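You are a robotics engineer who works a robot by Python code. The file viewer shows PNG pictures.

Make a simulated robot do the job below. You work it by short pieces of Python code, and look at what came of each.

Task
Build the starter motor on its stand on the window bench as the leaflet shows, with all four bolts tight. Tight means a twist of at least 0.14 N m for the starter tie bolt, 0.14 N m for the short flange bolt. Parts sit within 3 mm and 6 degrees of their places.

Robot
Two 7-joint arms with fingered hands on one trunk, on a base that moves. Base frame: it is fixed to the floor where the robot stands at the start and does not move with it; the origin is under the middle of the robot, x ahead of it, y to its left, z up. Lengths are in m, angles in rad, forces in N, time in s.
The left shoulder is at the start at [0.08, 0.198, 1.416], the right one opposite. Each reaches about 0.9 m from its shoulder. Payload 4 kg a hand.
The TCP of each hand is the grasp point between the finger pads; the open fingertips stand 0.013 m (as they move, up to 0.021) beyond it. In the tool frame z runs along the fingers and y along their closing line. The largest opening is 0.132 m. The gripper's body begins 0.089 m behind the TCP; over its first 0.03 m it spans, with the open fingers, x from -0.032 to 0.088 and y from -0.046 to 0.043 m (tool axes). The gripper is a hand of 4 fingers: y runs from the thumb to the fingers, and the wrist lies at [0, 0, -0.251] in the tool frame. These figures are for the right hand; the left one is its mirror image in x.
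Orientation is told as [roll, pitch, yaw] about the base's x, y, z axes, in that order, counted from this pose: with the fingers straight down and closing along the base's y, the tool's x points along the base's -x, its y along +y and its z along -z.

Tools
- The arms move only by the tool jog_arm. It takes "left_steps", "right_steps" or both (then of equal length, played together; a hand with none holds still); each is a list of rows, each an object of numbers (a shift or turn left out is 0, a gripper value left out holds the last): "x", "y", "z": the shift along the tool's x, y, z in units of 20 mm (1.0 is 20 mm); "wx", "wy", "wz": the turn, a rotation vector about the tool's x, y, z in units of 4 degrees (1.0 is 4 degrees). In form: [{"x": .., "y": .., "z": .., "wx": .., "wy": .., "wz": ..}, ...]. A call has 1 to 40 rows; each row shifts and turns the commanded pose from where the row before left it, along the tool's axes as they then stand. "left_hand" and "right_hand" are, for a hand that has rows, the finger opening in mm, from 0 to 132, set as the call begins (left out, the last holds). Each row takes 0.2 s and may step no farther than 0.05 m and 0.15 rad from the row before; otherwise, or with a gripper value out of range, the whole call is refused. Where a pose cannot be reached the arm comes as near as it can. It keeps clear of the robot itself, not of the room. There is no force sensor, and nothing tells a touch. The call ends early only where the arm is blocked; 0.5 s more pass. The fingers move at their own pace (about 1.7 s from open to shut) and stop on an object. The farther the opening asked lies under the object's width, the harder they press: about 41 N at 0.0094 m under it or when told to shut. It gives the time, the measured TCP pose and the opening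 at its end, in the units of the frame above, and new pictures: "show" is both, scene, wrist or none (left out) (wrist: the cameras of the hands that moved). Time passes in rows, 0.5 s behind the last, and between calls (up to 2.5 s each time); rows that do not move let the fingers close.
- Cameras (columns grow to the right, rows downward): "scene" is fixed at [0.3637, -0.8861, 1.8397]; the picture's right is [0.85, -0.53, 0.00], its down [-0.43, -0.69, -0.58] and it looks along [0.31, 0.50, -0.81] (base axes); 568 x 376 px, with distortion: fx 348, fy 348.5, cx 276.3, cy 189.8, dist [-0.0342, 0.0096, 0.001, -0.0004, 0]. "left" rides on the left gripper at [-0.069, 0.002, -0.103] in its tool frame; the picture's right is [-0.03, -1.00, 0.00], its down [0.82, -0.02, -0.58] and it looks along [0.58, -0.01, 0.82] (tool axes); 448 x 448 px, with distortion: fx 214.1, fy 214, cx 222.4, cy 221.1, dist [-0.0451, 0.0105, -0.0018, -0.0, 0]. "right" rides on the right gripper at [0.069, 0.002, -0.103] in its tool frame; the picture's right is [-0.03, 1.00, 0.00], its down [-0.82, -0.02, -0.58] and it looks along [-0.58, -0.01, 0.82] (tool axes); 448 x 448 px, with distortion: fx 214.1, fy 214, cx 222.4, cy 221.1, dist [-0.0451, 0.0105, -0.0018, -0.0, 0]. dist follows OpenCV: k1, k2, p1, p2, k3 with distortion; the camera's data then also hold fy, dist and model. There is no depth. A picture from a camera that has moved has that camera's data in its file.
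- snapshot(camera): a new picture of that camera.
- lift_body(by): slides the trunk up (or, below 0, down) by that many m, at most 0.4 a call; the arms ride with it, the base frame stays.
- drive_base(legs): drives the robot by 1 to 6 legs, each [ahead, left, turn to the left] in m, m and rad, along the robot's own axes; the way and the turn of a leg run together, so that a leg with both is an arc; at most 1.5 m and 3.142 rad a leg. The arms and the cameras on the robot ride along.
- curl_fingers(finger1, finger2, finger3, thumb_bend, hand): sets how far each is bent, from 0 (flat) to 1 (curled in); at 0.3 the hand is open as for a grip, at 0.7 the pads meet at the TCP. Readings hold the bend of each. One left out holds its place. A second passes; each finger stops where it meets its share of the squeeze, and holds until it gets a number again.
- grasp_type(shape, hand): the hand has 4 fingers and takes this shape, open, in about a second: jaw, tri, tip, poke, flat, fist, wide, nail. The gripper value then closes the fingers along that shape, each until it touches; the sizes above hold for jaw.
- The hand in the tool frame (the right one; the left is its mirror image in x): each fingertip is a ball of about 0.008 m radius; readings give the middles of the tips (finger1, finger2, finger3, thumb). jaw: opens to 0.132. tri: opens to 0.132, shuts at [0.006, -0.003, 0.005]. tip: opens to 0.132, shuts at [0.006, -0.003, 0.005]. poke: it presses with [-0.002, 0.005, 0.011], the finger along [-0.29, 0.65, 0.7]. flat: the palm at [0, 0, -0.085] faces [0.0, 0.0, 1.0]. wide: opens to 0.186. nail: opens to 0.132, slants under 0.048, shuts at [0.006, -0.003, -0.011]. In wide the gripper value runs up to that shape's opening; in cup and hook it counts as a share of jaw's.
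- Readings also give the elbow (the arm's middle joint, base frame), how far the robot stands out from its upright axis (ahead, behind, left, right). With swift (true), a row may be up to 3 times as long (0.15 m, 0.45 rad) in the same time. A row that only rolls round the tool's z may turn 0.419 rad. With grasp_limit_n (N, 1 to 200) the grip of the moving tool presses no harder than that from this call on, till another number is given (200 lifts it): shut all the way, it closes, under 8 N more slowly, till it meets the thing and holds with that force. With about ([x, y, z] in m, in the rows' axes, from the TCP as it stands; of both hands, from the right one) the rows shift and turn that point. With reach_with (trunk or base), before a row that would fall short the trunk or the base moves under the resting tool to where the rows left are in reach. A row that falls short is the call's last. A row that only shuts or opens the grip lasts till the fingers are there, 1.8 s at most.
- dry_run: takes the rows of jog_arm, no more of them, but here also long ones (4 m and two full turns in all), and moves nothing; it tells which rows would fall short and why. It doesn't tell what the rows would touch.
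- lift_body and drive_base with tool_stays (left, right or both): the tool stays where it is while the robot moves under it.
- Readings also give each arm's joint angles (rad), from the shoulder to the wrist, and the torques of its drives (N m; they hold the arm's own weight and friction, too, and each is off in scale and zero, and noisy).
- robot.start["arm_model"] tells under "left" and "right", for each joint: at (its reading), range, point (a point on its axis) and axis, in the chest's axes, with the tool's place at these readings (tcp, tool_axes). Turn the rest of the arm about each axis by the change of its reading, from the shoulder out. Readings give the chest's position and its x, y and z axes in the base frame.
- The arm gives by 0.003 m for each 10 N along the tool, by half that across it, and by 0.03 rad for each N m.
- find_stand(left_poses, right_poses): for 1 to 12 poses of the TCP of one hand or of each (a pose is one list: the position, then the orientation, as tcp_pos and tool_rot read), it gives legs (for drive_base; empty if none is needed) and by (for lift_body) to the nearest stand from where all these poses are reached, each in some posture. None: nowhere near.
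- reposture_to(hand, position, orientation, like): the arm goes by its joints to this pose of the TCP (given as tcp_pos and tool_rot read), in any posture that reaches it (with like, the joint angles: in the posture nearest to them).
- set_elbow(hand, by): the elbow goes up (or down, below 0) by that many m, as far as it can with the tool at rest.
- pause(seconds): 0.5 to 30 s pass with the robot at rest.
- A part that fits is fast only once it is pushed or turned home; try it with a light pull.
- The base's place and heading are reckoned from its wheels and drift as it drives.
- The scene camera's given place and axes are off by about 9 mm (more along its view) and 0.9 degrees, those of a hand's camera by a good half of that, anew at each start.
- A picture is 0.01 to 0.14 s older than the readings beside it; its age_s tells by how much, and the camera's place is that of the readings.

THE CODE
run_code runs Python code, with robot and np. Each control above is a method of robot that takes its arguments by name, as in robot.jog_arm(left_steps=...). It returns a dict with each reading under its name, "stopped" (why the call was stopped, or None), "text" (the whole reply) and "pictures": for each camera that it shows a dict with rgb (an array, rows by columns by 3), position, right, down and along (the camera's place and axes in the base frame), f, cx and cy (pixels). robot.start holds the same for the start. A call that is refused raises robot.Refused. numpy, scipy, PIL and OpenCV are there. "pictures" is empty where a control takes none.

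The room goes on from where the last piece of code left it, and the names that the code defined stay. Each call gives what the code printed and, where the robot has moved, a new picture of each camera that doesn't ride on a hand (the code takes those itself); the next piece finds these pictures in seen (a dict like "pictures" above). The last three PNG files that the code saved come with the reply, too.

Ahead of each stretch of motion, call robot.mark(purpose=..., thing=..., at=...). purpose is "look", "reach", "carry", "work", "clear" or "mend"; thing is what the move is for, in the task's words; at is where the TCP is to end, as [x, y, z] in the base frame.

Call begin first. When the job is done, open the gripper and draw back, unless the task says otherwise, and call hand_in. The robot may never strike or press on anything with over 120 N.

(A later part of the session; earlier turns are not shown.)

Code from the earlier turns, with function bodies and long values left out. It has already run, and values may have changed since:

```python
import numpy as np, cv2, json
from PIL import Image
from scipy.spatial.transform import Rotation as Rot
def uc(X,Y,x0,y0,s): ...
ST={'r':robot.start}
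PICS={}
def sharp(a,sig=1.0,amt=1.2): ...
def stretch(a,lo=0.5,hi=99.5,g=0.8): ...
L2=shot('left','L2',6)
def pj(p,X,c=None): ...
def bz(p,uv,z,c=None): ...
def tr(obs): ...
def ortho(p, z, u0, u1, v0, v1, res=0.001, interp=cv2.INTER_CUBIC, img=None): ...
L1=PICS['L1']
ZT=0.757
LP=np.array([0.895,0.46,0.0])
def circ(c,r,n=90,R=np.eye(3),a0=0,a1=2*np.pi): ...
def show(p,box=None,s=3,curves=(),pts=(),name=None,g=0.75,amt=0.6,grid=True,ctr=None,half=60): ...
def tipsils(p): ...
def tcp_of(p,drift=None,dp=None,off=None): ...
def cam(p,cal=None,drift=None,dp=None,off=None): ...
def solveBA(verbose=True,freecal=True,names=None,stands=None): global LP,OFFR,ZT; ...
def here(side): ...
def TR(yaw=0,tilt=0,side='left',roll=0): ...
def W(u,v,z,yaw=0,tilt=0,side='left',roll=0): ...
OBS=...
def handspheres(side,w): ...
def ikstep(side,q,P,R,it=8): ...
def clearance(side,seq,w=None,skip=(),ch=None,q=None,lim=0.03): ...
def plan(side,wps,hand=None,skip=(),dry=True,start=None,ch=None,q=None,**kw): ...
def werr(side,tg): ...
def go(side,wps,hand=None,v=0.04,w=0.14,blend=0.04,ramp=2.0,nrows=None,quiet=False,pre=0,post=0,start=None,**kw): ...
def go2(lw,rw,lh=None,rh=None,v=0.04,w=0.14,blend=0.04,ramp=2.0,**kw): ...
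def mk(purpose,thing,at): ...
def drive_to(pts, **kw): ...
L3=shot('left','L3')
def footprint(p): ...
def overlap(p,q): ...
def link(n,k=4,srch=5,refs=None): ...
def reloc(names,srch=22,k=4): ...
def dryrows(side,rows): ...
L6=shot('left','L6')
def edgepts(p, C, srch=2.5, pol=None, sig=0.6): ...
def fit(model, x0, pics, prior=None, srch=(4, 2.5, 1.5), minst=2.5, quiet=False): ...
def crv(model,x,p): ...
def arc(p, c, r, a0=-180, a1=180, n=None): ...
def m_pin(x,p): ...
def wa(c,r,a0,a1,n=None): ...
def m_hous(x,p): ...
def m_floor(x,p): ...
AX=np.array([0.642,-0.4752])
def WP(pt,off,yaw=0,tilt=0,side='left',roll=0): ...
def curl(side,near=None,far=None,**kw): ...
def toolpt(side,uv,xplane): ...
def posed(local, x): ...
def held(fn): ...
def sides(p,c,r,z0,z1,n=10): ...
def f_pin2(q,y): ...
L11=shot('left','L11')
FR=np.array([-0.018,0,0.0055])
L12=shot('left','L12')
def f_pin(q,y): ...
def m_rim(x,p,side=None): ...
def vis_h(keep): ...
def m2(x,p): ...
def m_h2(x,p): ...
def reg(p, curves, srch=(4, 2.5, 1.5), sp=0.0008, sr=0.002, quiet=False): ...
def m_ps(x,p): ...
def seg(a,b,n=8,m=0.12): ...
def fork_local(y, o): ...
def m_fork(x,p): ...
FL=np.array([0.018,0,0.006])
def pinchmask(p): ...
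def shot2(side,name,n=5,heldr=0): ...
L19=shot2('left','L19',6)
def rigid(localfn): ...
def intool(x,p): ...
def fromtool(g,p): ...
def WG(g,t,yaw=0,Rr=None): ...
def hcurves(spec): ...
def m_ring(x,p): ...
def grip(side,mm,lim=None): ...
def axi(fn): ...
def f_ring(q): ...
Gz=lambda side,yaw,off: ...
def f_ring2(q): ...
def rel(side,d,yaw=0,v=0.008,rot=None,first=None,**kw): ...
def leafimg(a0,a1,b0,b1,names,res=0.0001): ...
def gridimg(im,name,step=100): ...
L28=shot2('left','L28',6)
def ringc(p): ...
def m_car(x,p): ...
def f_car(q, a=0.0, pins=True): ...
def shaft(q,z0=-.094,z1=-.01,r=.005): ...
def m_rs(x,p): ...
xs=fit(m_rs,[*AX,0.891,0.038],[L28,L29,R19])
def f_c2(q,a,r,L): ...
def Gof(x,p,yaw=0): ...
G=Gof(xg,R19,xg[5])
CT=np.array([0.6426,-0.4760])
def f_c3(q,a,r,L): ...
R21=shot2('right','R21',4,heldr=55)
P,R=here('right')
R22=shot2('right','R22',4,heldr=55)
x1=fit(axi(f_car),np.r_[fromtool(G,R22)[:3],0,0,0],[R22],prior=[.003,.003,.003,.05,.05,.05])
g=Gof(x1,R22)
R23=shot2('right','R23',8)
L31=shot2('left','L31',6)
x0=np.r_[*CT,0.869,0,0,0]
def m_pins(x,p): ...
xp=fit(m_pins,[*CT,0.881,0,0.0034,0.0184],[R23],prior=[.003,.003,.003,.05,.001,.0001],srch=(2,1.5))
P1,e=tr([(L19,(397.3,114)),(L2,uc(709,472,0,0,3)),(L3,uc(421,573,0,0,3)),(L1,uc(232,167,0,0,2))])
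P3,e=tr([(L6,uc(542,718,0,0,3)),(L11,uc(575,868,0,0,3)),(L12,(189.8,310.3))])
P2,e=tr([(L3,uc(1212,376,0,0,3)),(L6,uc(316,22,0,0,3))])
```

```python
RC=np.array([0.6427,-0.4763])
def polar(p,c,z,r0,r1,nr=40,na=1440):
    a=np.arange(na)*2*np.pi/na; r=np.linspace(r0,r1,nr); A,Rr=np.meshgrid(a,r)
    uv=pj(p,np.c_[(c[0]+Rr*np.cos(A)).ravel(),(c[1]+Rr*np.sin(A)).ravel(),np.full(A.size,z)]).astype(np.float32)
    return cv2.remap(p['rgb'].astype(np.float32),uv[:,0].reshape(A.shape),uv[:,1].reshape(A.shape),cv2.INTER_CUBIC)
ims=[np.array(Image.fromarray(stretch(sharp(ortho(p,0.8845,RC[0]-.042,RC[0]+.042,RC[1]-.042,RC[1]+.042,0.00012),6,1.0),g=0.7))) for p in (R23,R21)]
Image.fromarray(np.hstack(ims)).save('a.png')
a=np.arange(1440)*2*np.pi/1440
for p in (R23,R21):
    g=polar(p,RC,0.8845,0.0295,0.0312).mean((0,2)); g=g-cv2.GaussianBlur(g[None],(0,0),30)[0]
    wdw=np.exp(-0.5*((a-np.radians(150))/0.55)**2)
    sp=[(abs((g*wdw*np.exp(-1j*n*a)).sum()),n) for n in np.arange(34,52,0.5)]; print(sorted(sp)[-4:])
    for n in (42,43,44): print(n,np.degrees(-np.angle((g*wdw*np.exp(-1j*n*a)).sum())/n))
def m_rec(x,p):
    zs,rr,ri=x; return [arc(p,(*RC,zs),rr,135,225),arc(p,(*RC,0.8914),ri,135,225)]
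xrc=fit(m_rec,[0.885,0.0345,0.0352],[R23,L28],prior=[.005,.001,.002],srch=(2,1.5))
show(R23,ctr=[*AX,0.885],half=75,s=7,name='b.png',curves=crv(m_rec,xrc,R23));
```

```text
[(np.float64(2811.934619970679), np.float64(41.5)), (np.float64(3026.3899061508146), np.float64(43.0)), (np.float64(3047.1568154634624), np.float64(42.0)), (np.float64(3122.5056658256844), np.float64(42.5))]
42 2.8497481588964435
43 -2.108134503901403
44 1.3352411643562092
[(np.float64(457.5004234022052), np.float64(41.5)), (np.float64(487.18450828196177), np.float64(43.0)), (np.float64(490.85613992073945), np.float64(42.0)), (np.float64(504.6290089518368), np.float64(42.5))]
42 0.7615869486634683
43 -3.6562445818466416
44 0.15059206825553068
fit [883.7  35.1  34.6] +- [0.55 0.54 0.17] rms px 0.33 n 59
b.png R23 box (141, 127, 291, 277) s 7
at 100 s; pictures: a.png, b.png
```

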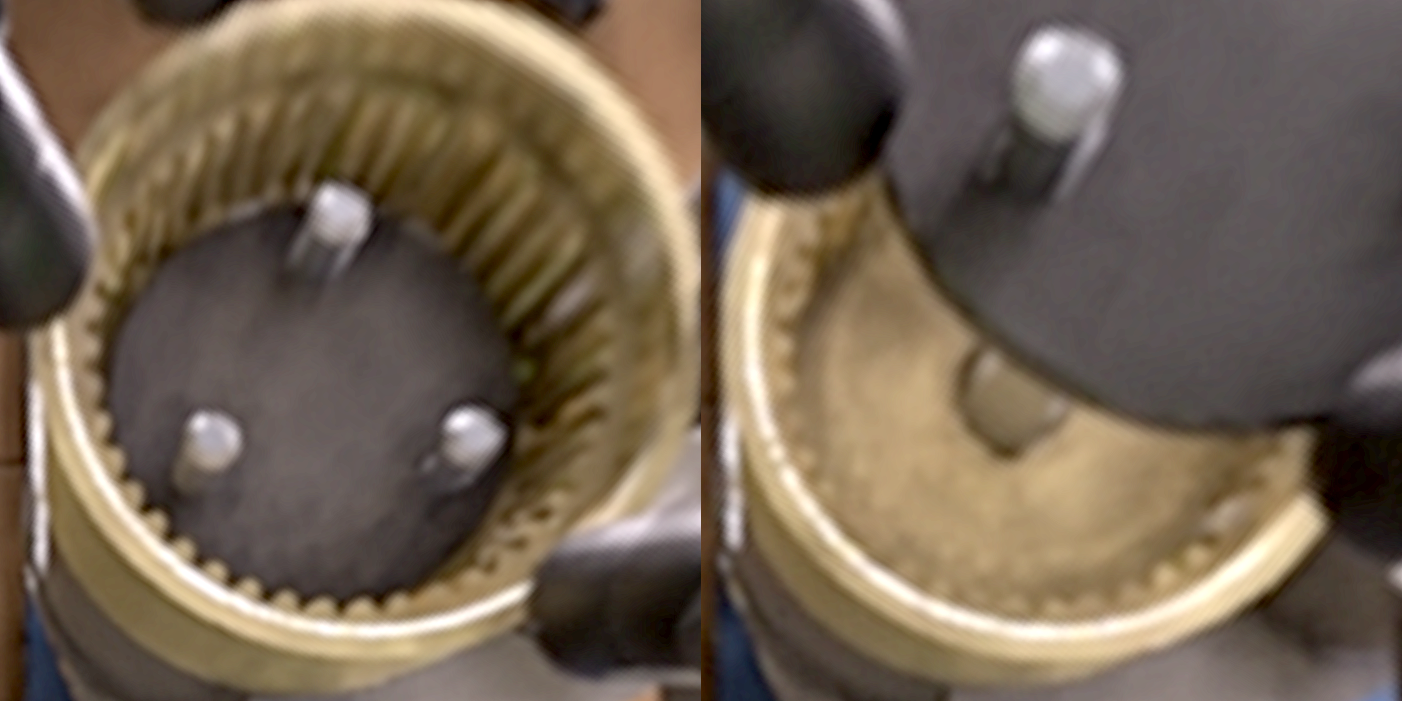

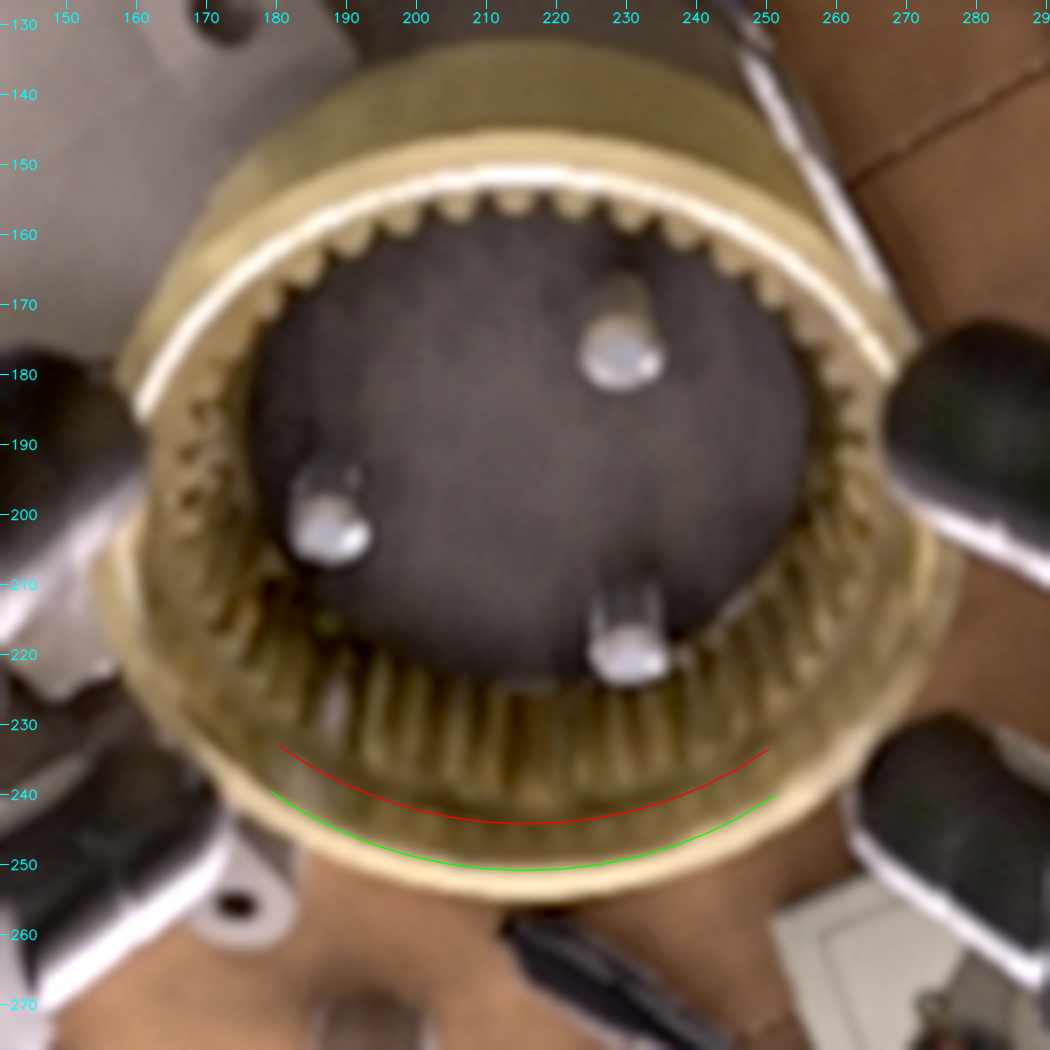

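```python
def phase(p,c,z,n=16,r0=.0108,r1=.0122,a0=None,wd=None):
    g=polar(p,c,z,r0,r1).mean((0,2)); a=np.arange(1440)*2*np.pi/1440; g=np.log(g+5); gg=np.r_[g,g,g]; g=(gg-cv2.GaussianBlur(gg[None],(0,0),60)[0])[1440:2880]
    w=1 if a0 is None else np.exp(-0.5*(np.angle(np.exp(1j*(a-a0)))/wd)**2)
    F=(g*w*np.exp(-1j*n*a)).sum(); return np.degrees(-np.angle(F)/n),abs(F)/np.sum(w*np.ones(1440))
def gear(c,tau,a0=0,a1=360,ro=.0126,ri=.0102):
    t=np.radians(np.arange(a0,a1,1.5)); r=(ro+ri)/2+(ro-ri)/2*np.clip(1.25*np.cos(16*(t-np.radians(tau))),-1,1); return np.c_[c[0]+r*np.cos(t),c[1]+r*np.sin(t),np.full(len(t),c[2])]
print(phase(L19,bz(L19,(396.5,113.5),0.770),0.770),phase(L2,bz(L2,uc(709,472,0,0,3),0.77),0.770))
print(phase(R23,RC,0.883,42,.0285,.030,np.radians(150),.5))
OBS.pop('carrier')
rw=[W(0.6423,-0.48,0.935,-25,0,'right'),W(0.665,-0.615,0.935,75,0,'right')]
lw=[W(0.645,-0.27,0.90,0),WP([0.6485,-0.19,0.835],FL,75),WP([0.6485,-0.19,0.805],FL,75)]
plan('right',rw,blend=0.03); plan('left',lw,blend=0.04); plan('left',lw+[WP([0.6485,-0.19,0.768],FL,75)],blend=0.04)
```

```text
(np.float64(4.310199383427421), np.float64(0.19342143397434836)) (np.float64(4.6347476312032905), np.float64(0.022895599370610448))
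(np.float64(2.9561353216812094), np.float64(0.07714912268892914))
right 16 rows; every row is in reach | close: {('hand', 'motor'): (0.011, 0)} of 25 | ik 0.0003 [ 0.07 -0.9   1.2   1.47  2.37  2.19 -0.59]
left 24 rows; every row is in reach | close: {('hand', 'solenoid'): (0.005, 26)} of 39 | ik 0.0002 [-0.03 -0.35  0.05  1.9   2.51  1.95  2.28]
left 25 rows; every row is in reach | close: {('hand', 'solenoid'): (0.005, 26), ('hand', 'bench'): (0.001, 42)} of 43 | ik 0.0002 [-0.03 -0.31 -0.01  1.8   2.58  1.79  2.36]
at 100 s; pictures: scene
```

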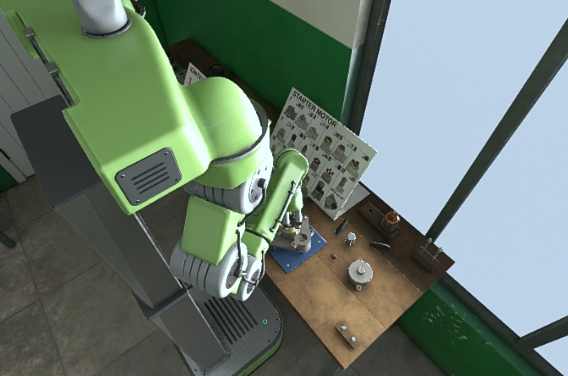

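```python
import inspect
for k,v in OBS.items(): print(k,v)
print(here('left')); print(here('right'))
print(ST['r']['text'][:1500])
```

```text
leaflet ('box', array([ 0.8878, -0.312 ,  0.8929]), array([[ 0.866,  0.   ,  0.5  ],
       [ 0.   ,  1.   ,  0.   ],
       [-0.5  ,  0.   ,  0.866]]), array([0.002 , 0.212 , 0.1535]))
card ('box', array([0.6684, 0.0854, 0.8929]), array([[ 0.866 ,  0.008 ,  0.5   ],
       [-0.0069,  1.    , -0.004 ],
       [-0.5   ,  0.    ,  0.866 ]]), array([0.002 , 0.212 , 0.1535]))
wall ('box', array([1.13, 0.  , 1.  ]), array([[1., 0., 0.],
       [0., 1., 0.],
       [0., 0., 1.]]), array([0.1, 2. , 2. ]))
motor ('cyl', np.float64(0.642), np.float64(-0.4752), 0.04, 0.892)
boss ('cyl', np.float64(0.642), np.float64(-0.5432), 0.04, 0.863)
solenoid ('cyl', 0.665, -0.355, 0.028, 0.86)
armature ('cyl', 0.932, -0.669, 0.025, 0.885)
tiebolts ('cyl', 0.93, -0.826, 0.03, 0.893)
plunger ('cyl', 0.81, -0.625, 0.015, 0.805)
cap ('cyl', 0.745, -0.73, 0.042, 0.805)
yoke ('cyl', 0.94, 0.46, 0.042, 0.85)
rig ('box', array([0.7 , 0.68, 0.79]), array([[1., 0., 0.],
       [0., 1., 0.],
       [0., 0., 1.]]), array([0.16, 0.18, 0.05]))
bench ('box', array([0.765, 0.   , 0.74 ]), array([[1., 0., 0.],
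       [0., 1., 0.],
       [0., 0., 1.]]), array([0.265, 0.9  , 0.02 ]))
(array([ 0.6406, -0.3221,  0.9257]), array([[-0.0102, -0.9999,  0.0024],
       [-0.9999,  0.0102, -0.001 ],
       [ 0.001 , -0.0024, -1.    ]]))
(array([ 0.6423, -0.4767,  0.9064]), array([[-0.8654,  0.5009,  0.0109],
       [ 0.501 ,  0.8653,  0.0124],
       [-0.0032,  0.0162, -0.9999]]))
t: 99.6
left_tcp_pos: [0.6744, -0.2461, 0.9256]
left_tool_rot: [-0.002, 0.002, 1.673]
left_grip_width: 0.1378
left_shape: fingers
left_bend: [0.3, 0.61, 0.61, 0.3]
left_fingertips: [[-0.0182, 0.0736, 0.0062], [0.0177, 0.0221, 0.0061], [0.0182, -0.0229, 0.006], [-0.0177, -0.0785, 0.0043]]
left_joint angles: [-0.487, -0.546, 0.609, 1.843, 2.194, 2.45, -0.464]
left_joint torques: [-0.08, 3.44, 8.75, 4.56, -0.06, -0.1, 0.09]
left_elbow: [0.3944, -0.1368, 1.1113]
right_tcp_pos: [0.693, -0.3989, 0.9059]
right_tool_rot: [0.017, -0.004, -0.412]
right_grip_width: 0.0549
right_shape: jaw
right_bend: [0.54, 0.53, 0.53, 0.53]
right_fingertips: [[0.0185, 0.0348, 0.0049], [-0.0178, 0.0359, 0.0058], [-0.0183, -0.0348, 0.0048], [0.0186, -0.0351, 0.0048]]
right_joint angles: [-0.473, -0.634, 0.726, 1.721, 2.337, 2.253, 1.756]
right_joint torques: [-0.33, 2.68, 7.78, 6.16, 0.01, 0.06, 0.03]
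right_elbow: [0.4361, -0.5682, 1.1212]
right joints allow a turn about the tool's z of: [1.222, -4.887]
trunk travel left (down, up): [-0.829, 0.011]
robot x, y, heading: [0.3729, -0.3528, 0.103]
stands out: [0.4, 0.275, 0.315, 0.319]
chest position: [0.3754, -0.3548, 1.4186]
chest axes: [[0.9943, 0.1069, -0.0007], [-0.1069, 0.9943, 0.0], [0.0007, 0.0, 1.0]]
at 100 s; pictures: none, as the robot has not moved
```

```python
p=PICS['L31']; show(p,s=2,name='a.png')
sc=robot.snapshot(camera='scene')['pictures']['scene']
Image.fromarray(cv2.resize(sc['rgb'],None,fx=2.5,fy=2.5,interpolation=cv2.INTER_CUBIC)).save('b.png')
im=leafimg(0.0,0.31,-0.22,0.22,['A1'],res=0.0003)
Image.fromarray(im).save('c.png'); print(im.shape, LP)
```

```text
a.png L31 box (0, 0, 448, 448) s 2
(1034, 1467, 3) [ 0.8829  0.5233 -0.0064]
at 100 s; pictures: a.png, b.png, c.png
```

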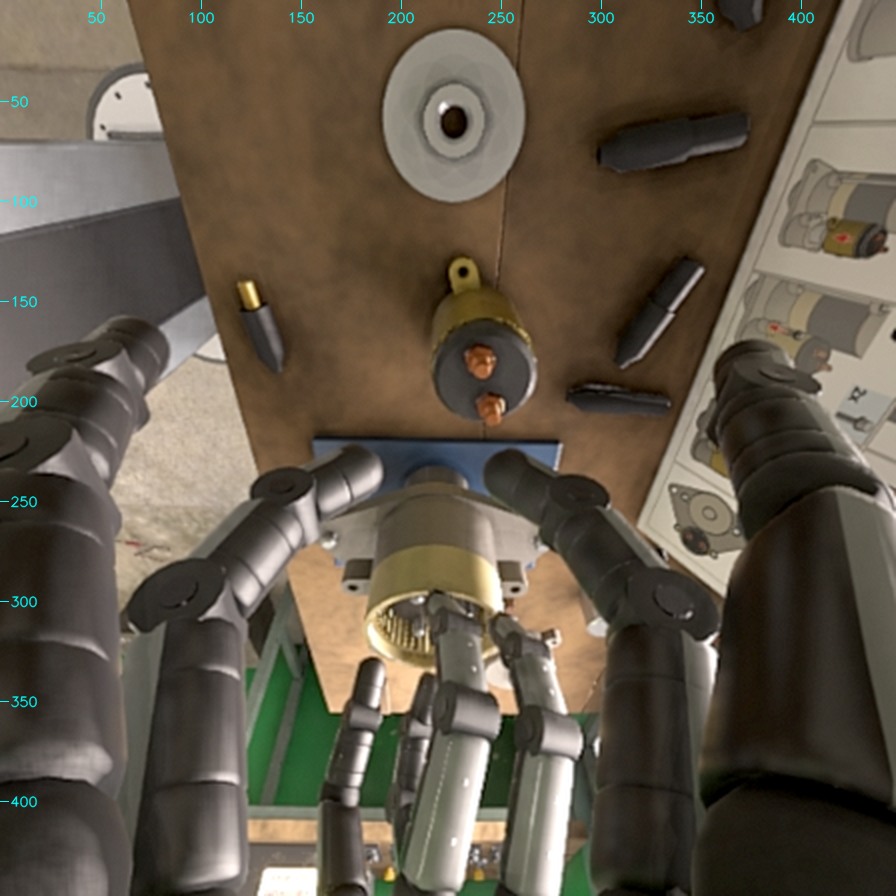

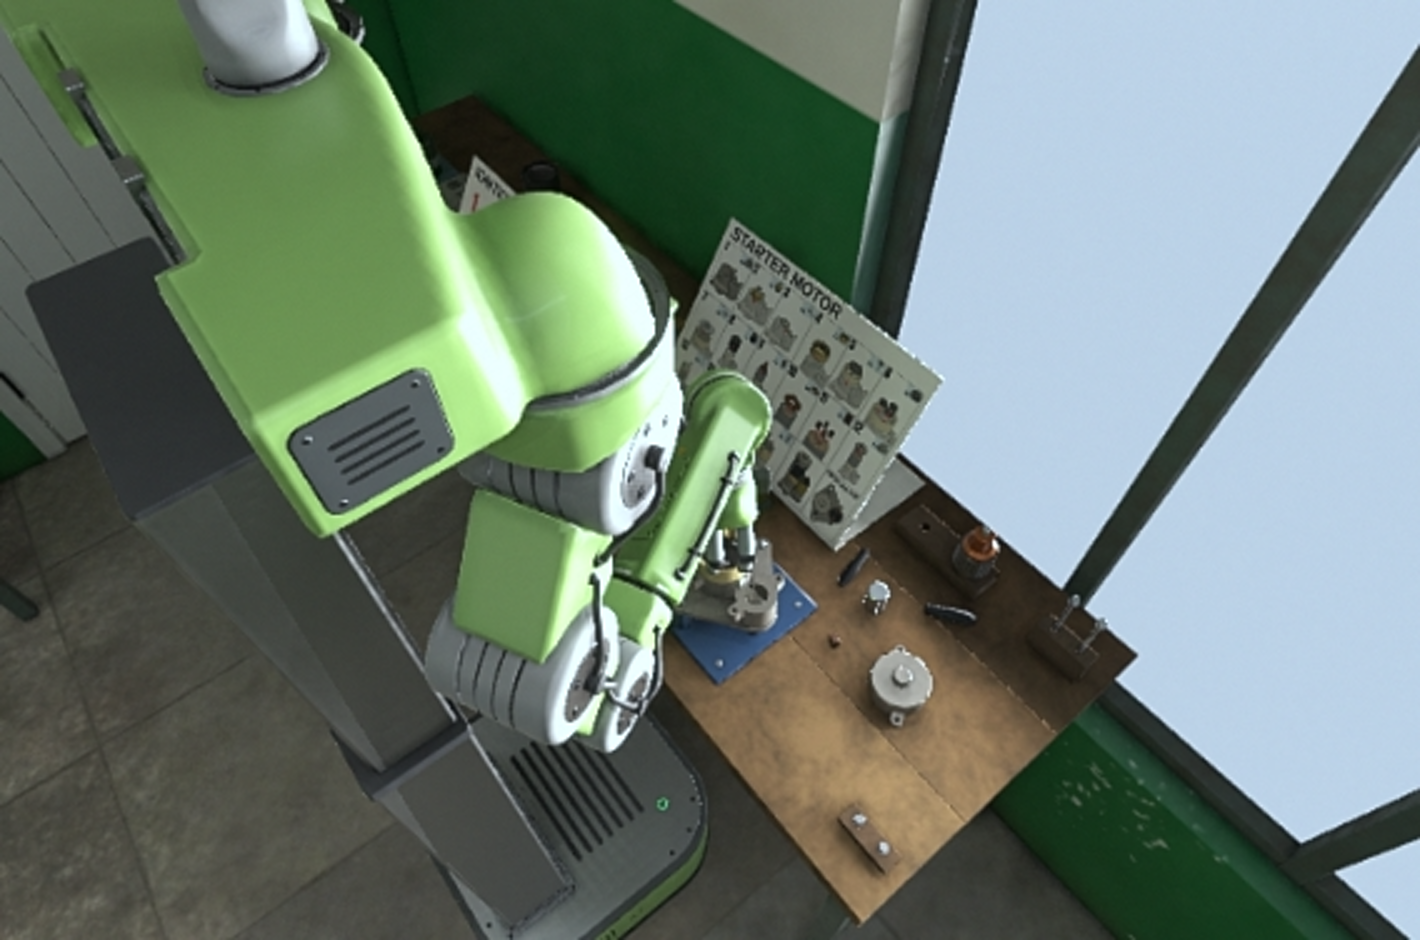

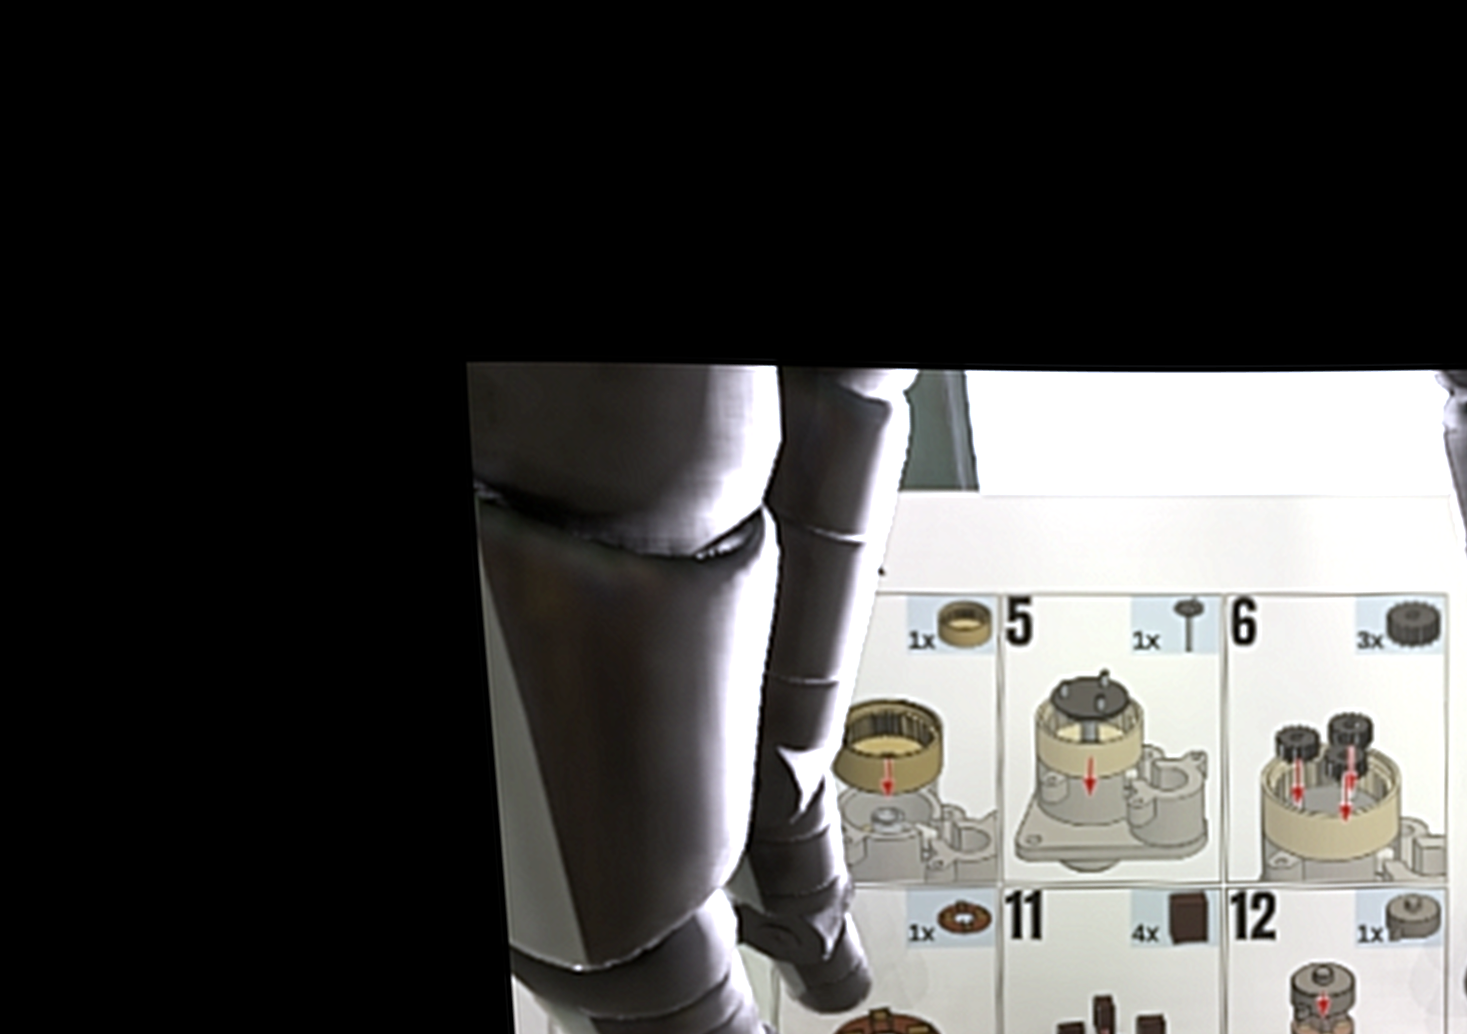

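```python
Image.fromarray(leafimg(-0.15,0.165,-0.225,0.215,['A1','A2','A3'],res=0.0003)).save('c.png')
```

```text
at 100 s; pictures: c.png
```

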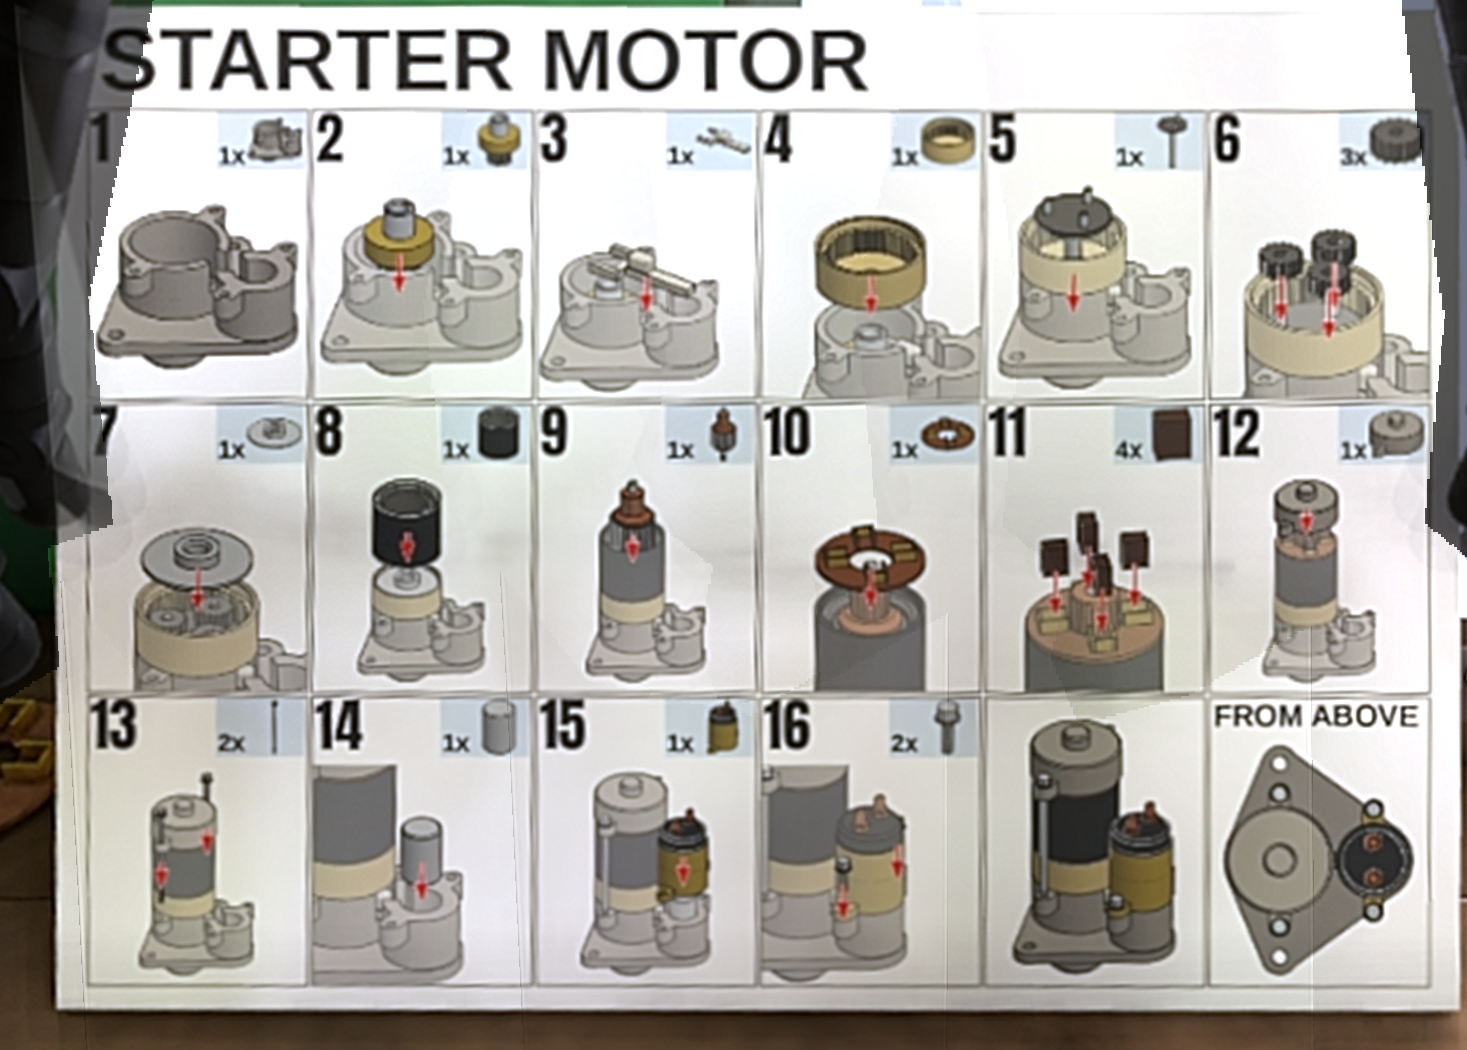

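```python
rw=[W(0.6423,-0.48,0.935,-25,0,'right'),W(0.665,-0.615,0.935,75,0,'right')]
lw=[W(0.64,-0.26,0.925,-10),WP([0.6485,-0.188,0.875],FL,76.4),WP([0.6485,-0.188,0.805],FL,76.4)]
plan('left',lw); plan('right',rw,hand=56)
print(FL,FR)
```

```text
left 25 rows; every row is in reach | close: {} of 43 | ik 0.0003 [-0.02 -0.33  0.01  1.93  2.5   1.95  2.3 ]
right 16 rows; every row is in reach | close: {('hand', 'motor'): (0.011, 0)} of 25 | ik 0.0003 [ 0.07 -0.9   1.2   1.47  2.37  2.19 -0.59]
[0.018 0.    0.006] [-0.018   0.      0.0055]
at 100 s; pictures: scene
```

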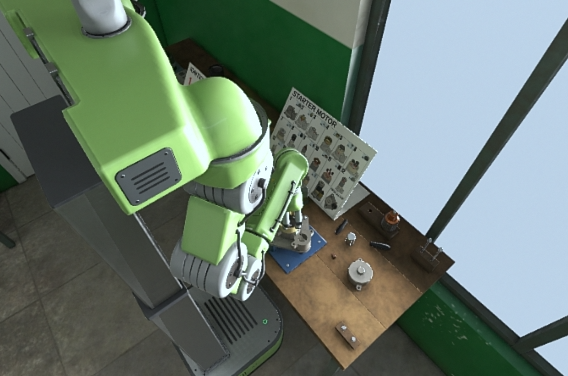

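```python
p=PICS['L31']
for uv in [(299,78),(300,72),(372,58),(372,70),(310,180),(345,132),(285,198),(335,202),(365,12)]:
    print(uv,bz(p,np.array(uv,float),0.768).round(4))
P,R=WP([0.6485,-0.188,0.768],(0.0225,0,0.006),76.4)
for t in ST['r']['left_fingertips']: print((P+R@np.array(t)).round(4))
```

```text
(299, 78) [ 0.7195 -0.2626  0.768 ]
(300, 72) [ 0.7195 -0.2576  0.768 ]
(372, 58) [ 0.7865 -0.2438  0.768 ]
(372, 70) [ 0.7904 -0.2532  0.768 ]
(310, 180) [ 0.7578 -0.3709  0.768 ]
(345, 132) [ 0.7831 -0.3117  0.768 ]
(285, 198) [ 0.7305 -0.3976  0.768 ]
(335, 202) [ 0.8009 -0.4022  0.768 ]
(365, 12) [ 0.767  -0.2121  0.768 ]
[ 0.7105 -0.2449  0.7678]
[ 0.6689 -0.1979  0.7679]
[ 0.6252 -0.1868  0.768 ]
[ 0.5627 -0.2086  0.7697]
at 100 s; pictures: none, as the robot has not moved
```

```python
FP=np.array([0.0225,0,0.006])
lw=[W(0.64,-0.26,0.925,-10),WP([0.6485,-0.188,0.875],FP,76.4),WP([0.6485,-0.188,0.795],FP,76.4)]
plan('left',lw)
mk('reach','planet gear',lw[-1][0])
r=go2(lw,rw)
```

```text
left 25 rows; every row is in reach | close: {('hand', 'bench'): (0.028, 43)} of 44 | ik 0.0003 [-0.04 -0.32 -0.01  1.9   2.53  1.91  2.34]
left 25 rows; at [ 0.6442 -0.2113  0.7995] err mm [ 0.9 -1.4 -1.5] deg [-0.09  0.34  0.16] grip 0.1378 q [-0.045, -0.318, -0.003, 1.878, 2.534, 1.897, 2.347]
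right 25 rows; at [ 0.6662 -0.6154  0.9347] err mm [ 1.2 -0.4 -0.3] deg [-0.11  0.14  0.27] grip 0.0554 q [0.072, -0.904, 1.189, 1.473, 2.368, 2.192, -0.59]
at 106 s; pictures: scene
```

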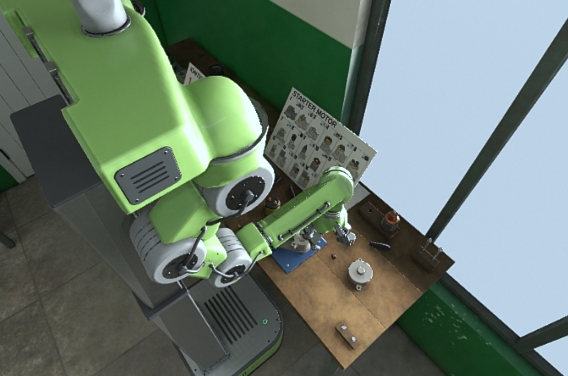

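```python
p=shot2('left','L32'); q=shot2('right','R24')
print(link('L32')); solveBA(1,False,['L32'],[])
c=np.array([0.6485,-0.188,0.770])
show(p,s=2,name='a.png',curves=[gear(c,4.4)]+tipsils(p))
show(p,ctr=c,half=50,s=9,name='b.png',curves=[gear(c,4.4),circ(c,.0035)])
show(q,s=2,name='c.png',curves=hcurves(['e-','e+','s-','s+']))
```

```text
[('L2', 14, [0.9, 0.7]), ('L28', 18, [0.9, 0.6]), ('L24', 13, [0.8, 0.7]), ('L1', 15, [0.8, 0.6])]
L32 [ 0.6  0.8 -0.5  0.6 -0.8 -0.2]
a.png L32 box (0, 0, 448, 448) s 2
b.png L32 box (168, 169, 268, 269) s 9
c.png R24 box (0, 0, 448, 448) s 2
at 106 s; pictures: a.png, b.png, c.png
```

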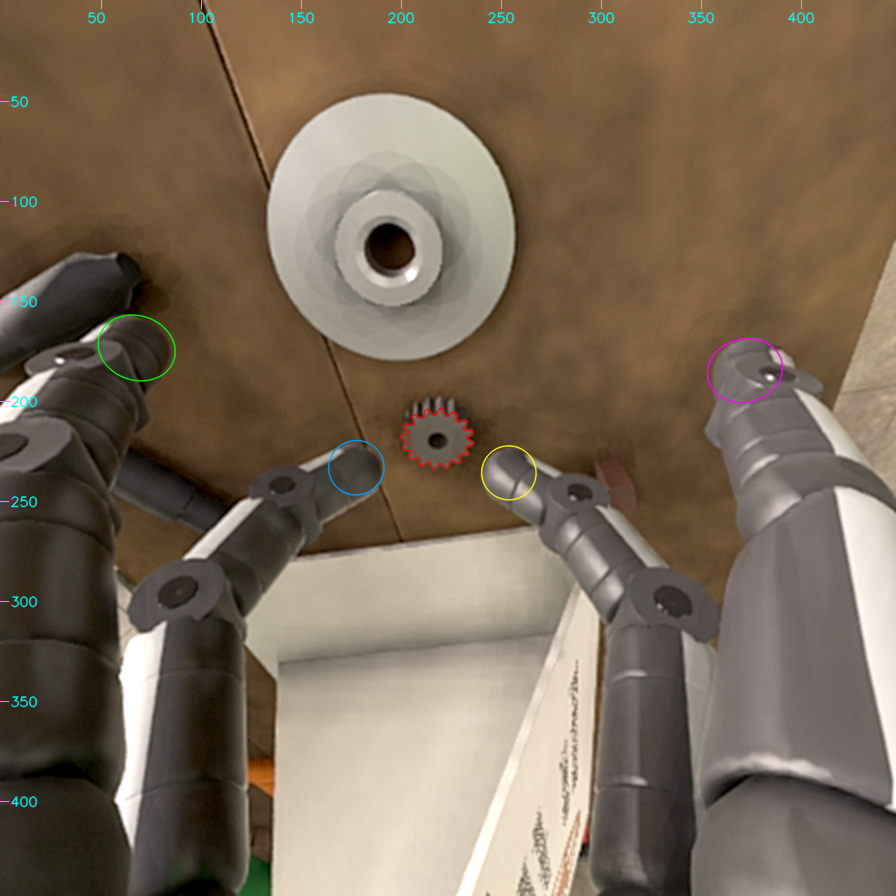

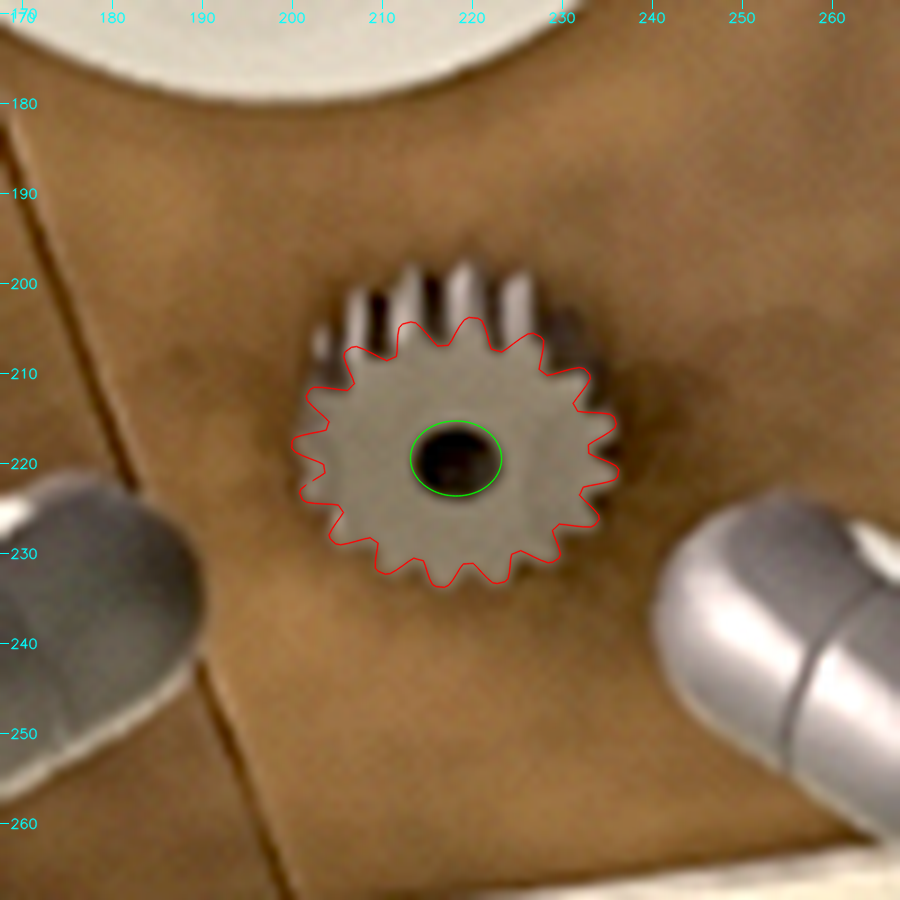

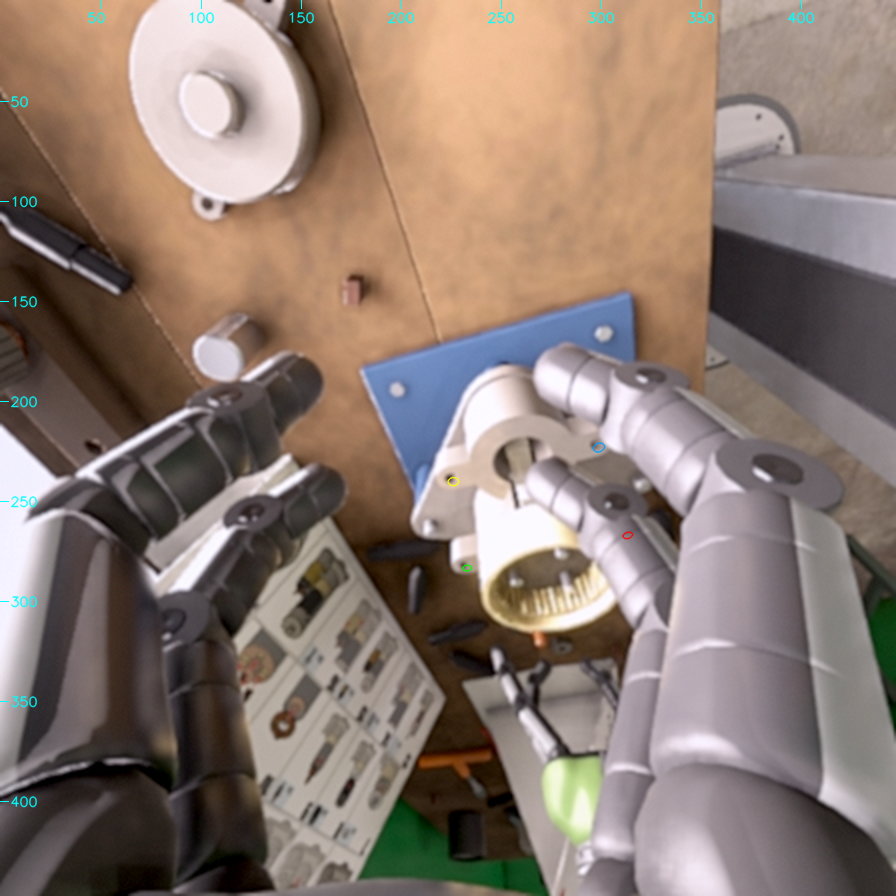

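```python
def m_pl(x,p):
    u,v,z,tau=x; o=cam(p)[0]; b=np.degrees(np.arctan2(o[1]-v,o[0]-u))
    return [gear((u,v,z),np.degrees(tau),b+70,b+290),circ((u,v,z),.0031,24)]
p=PICS['L32']
x=fit(m_pl,[0.6485,-0.188,0.770,np.radians(4.4)],[p],prior=[.003,.003,.0002,.2],srch=(2,1.5,1.2)); print(np.degrees(x[3]), phase(p,x[:2],0.770))
pl1=x.copy()
P,R=tcp_of(p); print('planet in tool',R.T@(x[:3]-P), P, here('left')[0])
```

```text
fit [ 648.3 -187.7  770.    46.7] +- [0.08 0.16 0.2  5.11] rms px 0.29 n 164
2.6779194519477496 (np.float64(4.801396841998947), np.float64(0.08642196929655231))
planet in tool [ 0.0231 -0.0018  0.0289] [ 0.6448 -0.2105  0.799 ] [ 0.6448 -0.2105  0.799 ]
at 106 s; pictures: none, as the robot has not moved
```

```python
P,R=here('left'); Rt=TR(76.4)
tgt=np.array([pl1[0],pl1[1],0.7686])-Rt@np.array([0.0225,-0.0004,0.006])
print(tgt-P)
r=go('left',[(np.r_[tgt[:2],P[2]-0.008],Rt),(tgt,Rt)],v=0.01,blend=0.004,grasp_limit_n=10)
```

```text
[-0.0014  0.0009 -0.0244]
left 5 rows; at [ 0.6418 -0.2099  0.7757] err mm [-1.6 -0.3  1.1] deg [-0.01 -0.37  0.12] grip 0.1378 q [-0.044, -0.302, -0.037, 1.817, 2.59, 1.772, 2.405] t 107.3
at 107 s; pictures: scene
```

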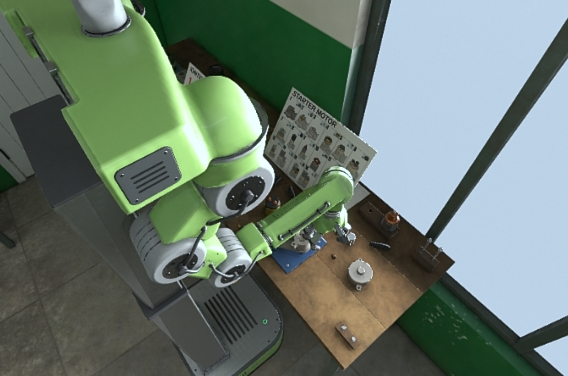

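```python
p=shot2('left','L33')
print(link('L33')); solveBA(1,False,['L33'],[])
x=fit(m_pl,pl1,[p],prior=[.003,.003,.0002,.2],srch=(2,1.5,1.2)); print(np.degrees(x[3]), phase(p,x[:2],0.770))
P,R=tcp_of(p); print('planet in tool',R.T@(x[:3]-P), P,[(P+R@t).round(4) for t in p['tips']])
show(p,ctr=x[:3],half=64,s=7,name='b.png',curves=[gear(x[:3],np.degrees(x[3]))]+tipsils(p))
```

```text
[('L32', 10, [1.5, -0.1]), ('L2', 4, [1.4, -0.1]), ('L28', 7, [1.8, 0.0]), ('L24', 7, [1.5, -0.0])]
L33 [ 0.9  0.4 -1.3  0.7 -0.7  1.1]
fit [ 648.4 -187.6  770.    96.7] +- [0.07 0.18 0.19 4.5 ] rms px 0.28 n 171
5.543353784750856 (np.float64(5.195319629505339), np.float64(0.1284382489361746))
planet in tool [0.0227 0.0003 0.0044] [ 0.6427 -0.2096  0.7744] [array([ 0.7101, -0.2444,  0.7686]), array([ 0.6684, -0.1975,  0.7684]), array([ 0.6247, -0.1866,  0.7682]), array([ 0.5623, -0.2086,  0.7695])]
b.png L33 box (150, 178, 278, 306) s 7
at 107 s; pictures: b.png
```

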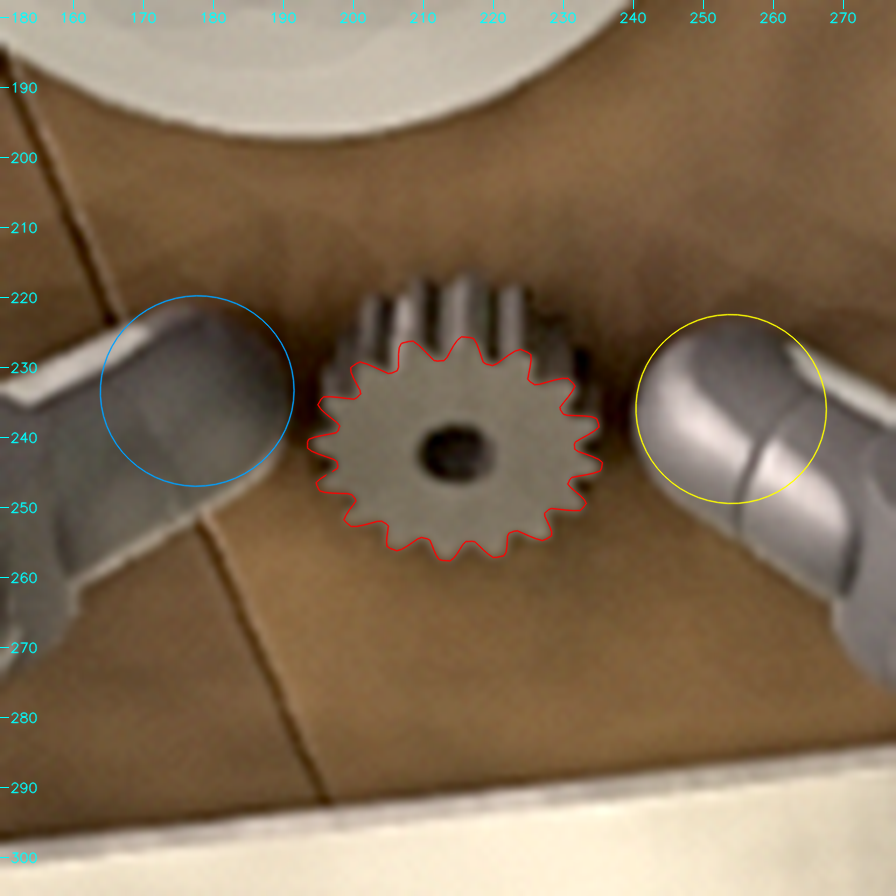

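```python
r=curl('left',far=0.68)
```

```text
left tips [[-0.0182, 0.0736, 0.0062], [0.0185, 0.0182, 0.0069], [0.0181, -0.0198, 0.0066], [-0.0177, -0.0785, 0.0043]] bend [0.3, 0.63, 0.62, 0.3] shape fingers grip 0.1377 t 108.2
at 108 s; pictures: scene
```

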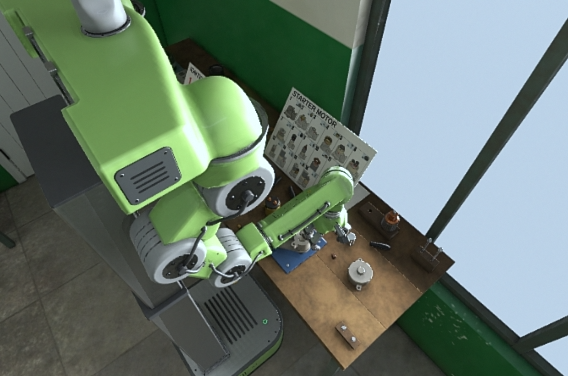

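```python
p=shot2('left','L34'); p['dp']=PICS['L33']['dp'].copy()
print(link('L34')); solveBA(1,False,['L34'],[])
x=fit(m_pl,x,[p],prior=[.003,.003,.0002,.2],srch=(2,1.5,1.2)); print(np.degrees(x[3]), phase(p,x[:2],0.770))
P,R=tcp_of(p); print('planet in tool',R.T@(x[:3]-P), P,[(P+R@t).round(4) for t in p['tips']])
show(p,ctr=x[:3],half=64,s=7,name='b.png',curves=[gear(x[:3],np.degrees(x[3]))]+tipsils(p))
```

```text
[('L33', 8, [-0.0, 0.7]), ('L32', 8, [0.0, 0.6]), ('L2', 4, [0.5, 1.1]), ('L28', 8, [0.0, 0.6])]
L34 [ 1.1  1.  -0.7  0.6 -1.1  0.9]
fit [ 648.1 -187.8  770.    59.6] +- [0.08 0.18 0.19 5.19] rms px 0.29 n 168
3.4157259979064953 (np.float64(5.3698617203343835), np.float64(0.10084133843777553))
planet in tool [ 0.0226 -0.0012  0.0052] [ 0.6439 -0.21    0.7752] [array([ 0.7113, -0.245 ,  0.7697]), array([ 0.666 , -0.1963,  0.7685]), array([ 0.629 , -0.1878,  0.7684]), array([ 0.5635, -0.2088,  0.77  ])]
b.png L34 box (153, 177, 281, 305) s 7
at 108 s; pictures: b.png
```

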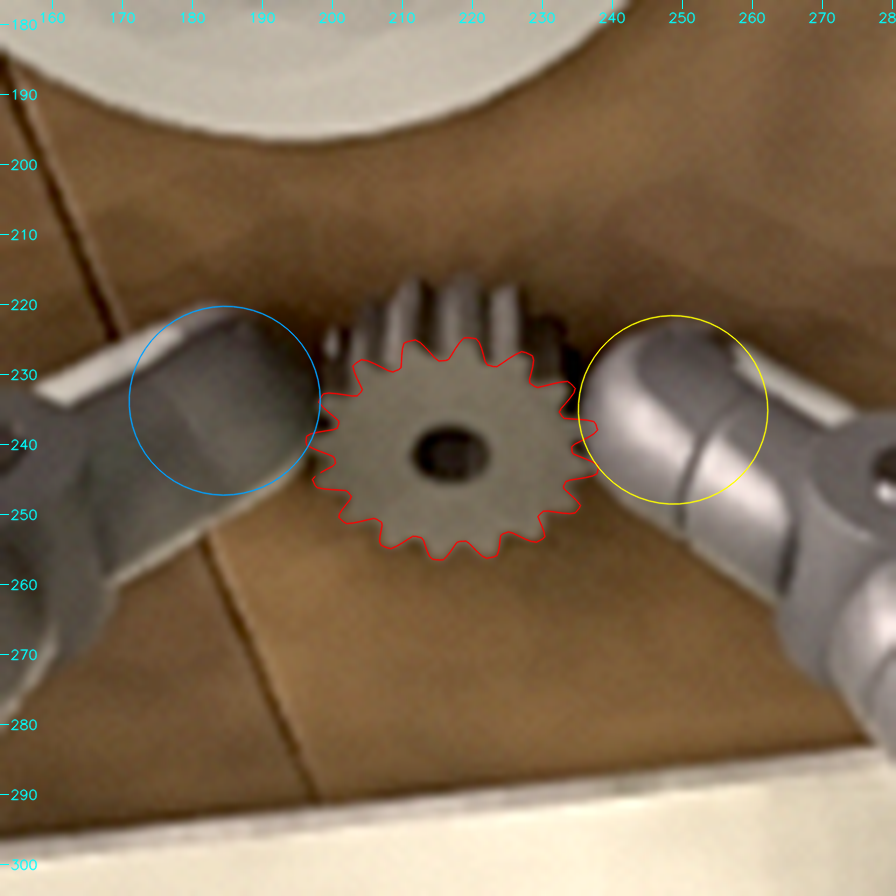

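```python
print(xp)
PIN=[np.array([xp[0]+xp[5]*np.cos(xp[3]+k*2.0944),xp[1]+xp[5]*np.sin(xp[3]+k*2.0944)]) for k in range(3)]; print(PIN)
g=R.T@(x[:3]-P); G1=(g,R.T@Rot.from_euler('z',4.6,degrees=True).as_matrix())
P0,R0=here('left')
goal=WG(G1,[*PIN[0],0.912],-4.5-67.5)
print(goal[0],Rot.from_matrix(goal[1]@TR(0).T).as_rotvec(degrees=True))
wp=[(P0+[0,0,0.06],R0),W(0.635,-0.29,0.925,45),(goal[0]+[0,0.03,0.018],goal[1]),goal]
plan('left',wp)
```

```text
[ 0.6426 -0.4762  0.8811  0.0095  0.0033  0.0184]
[array([ 0.661 , -0.4761]), array([ 0.6333, -0.4604]), array([ 0.6336, -0.4922])]
[ 0.6385 -0.4772  0.9171] [-0.6001 -0.2304 -0.1709]
left 14 rows; every row is in reach | close: {('hand', 'bench'): (0.011, 0), ('hand', 'solenoid'): (0.025, 12), ('hand', 'motor'): (0.025, 23)} of 37 | ik 0.0003 [-0.88 -0.07  0.28  1.71  2.19  2.47  1.5 ]
at 108 s; pictures: scene
```

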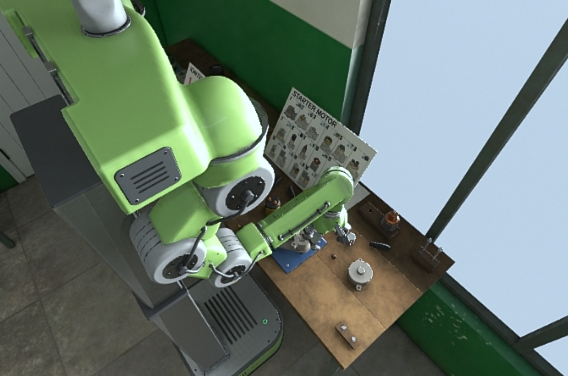

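```python
mk('carry','planet gear',goal[0]-[0,0,0.023])
r=go('left',wp,v=0.035)
```

```text
left 14 rows; at [ 0.6373 -0.476   0.9187] err mm [-1.1  1.2  1.6] deg [ 0.09  0.49 -0.25] grip 0.1383 q [-0.876, -0.086, 0.304, 1.71, 2.176, 2.485, 1.473] t 111.5
at 112 s; pictures: scene
```

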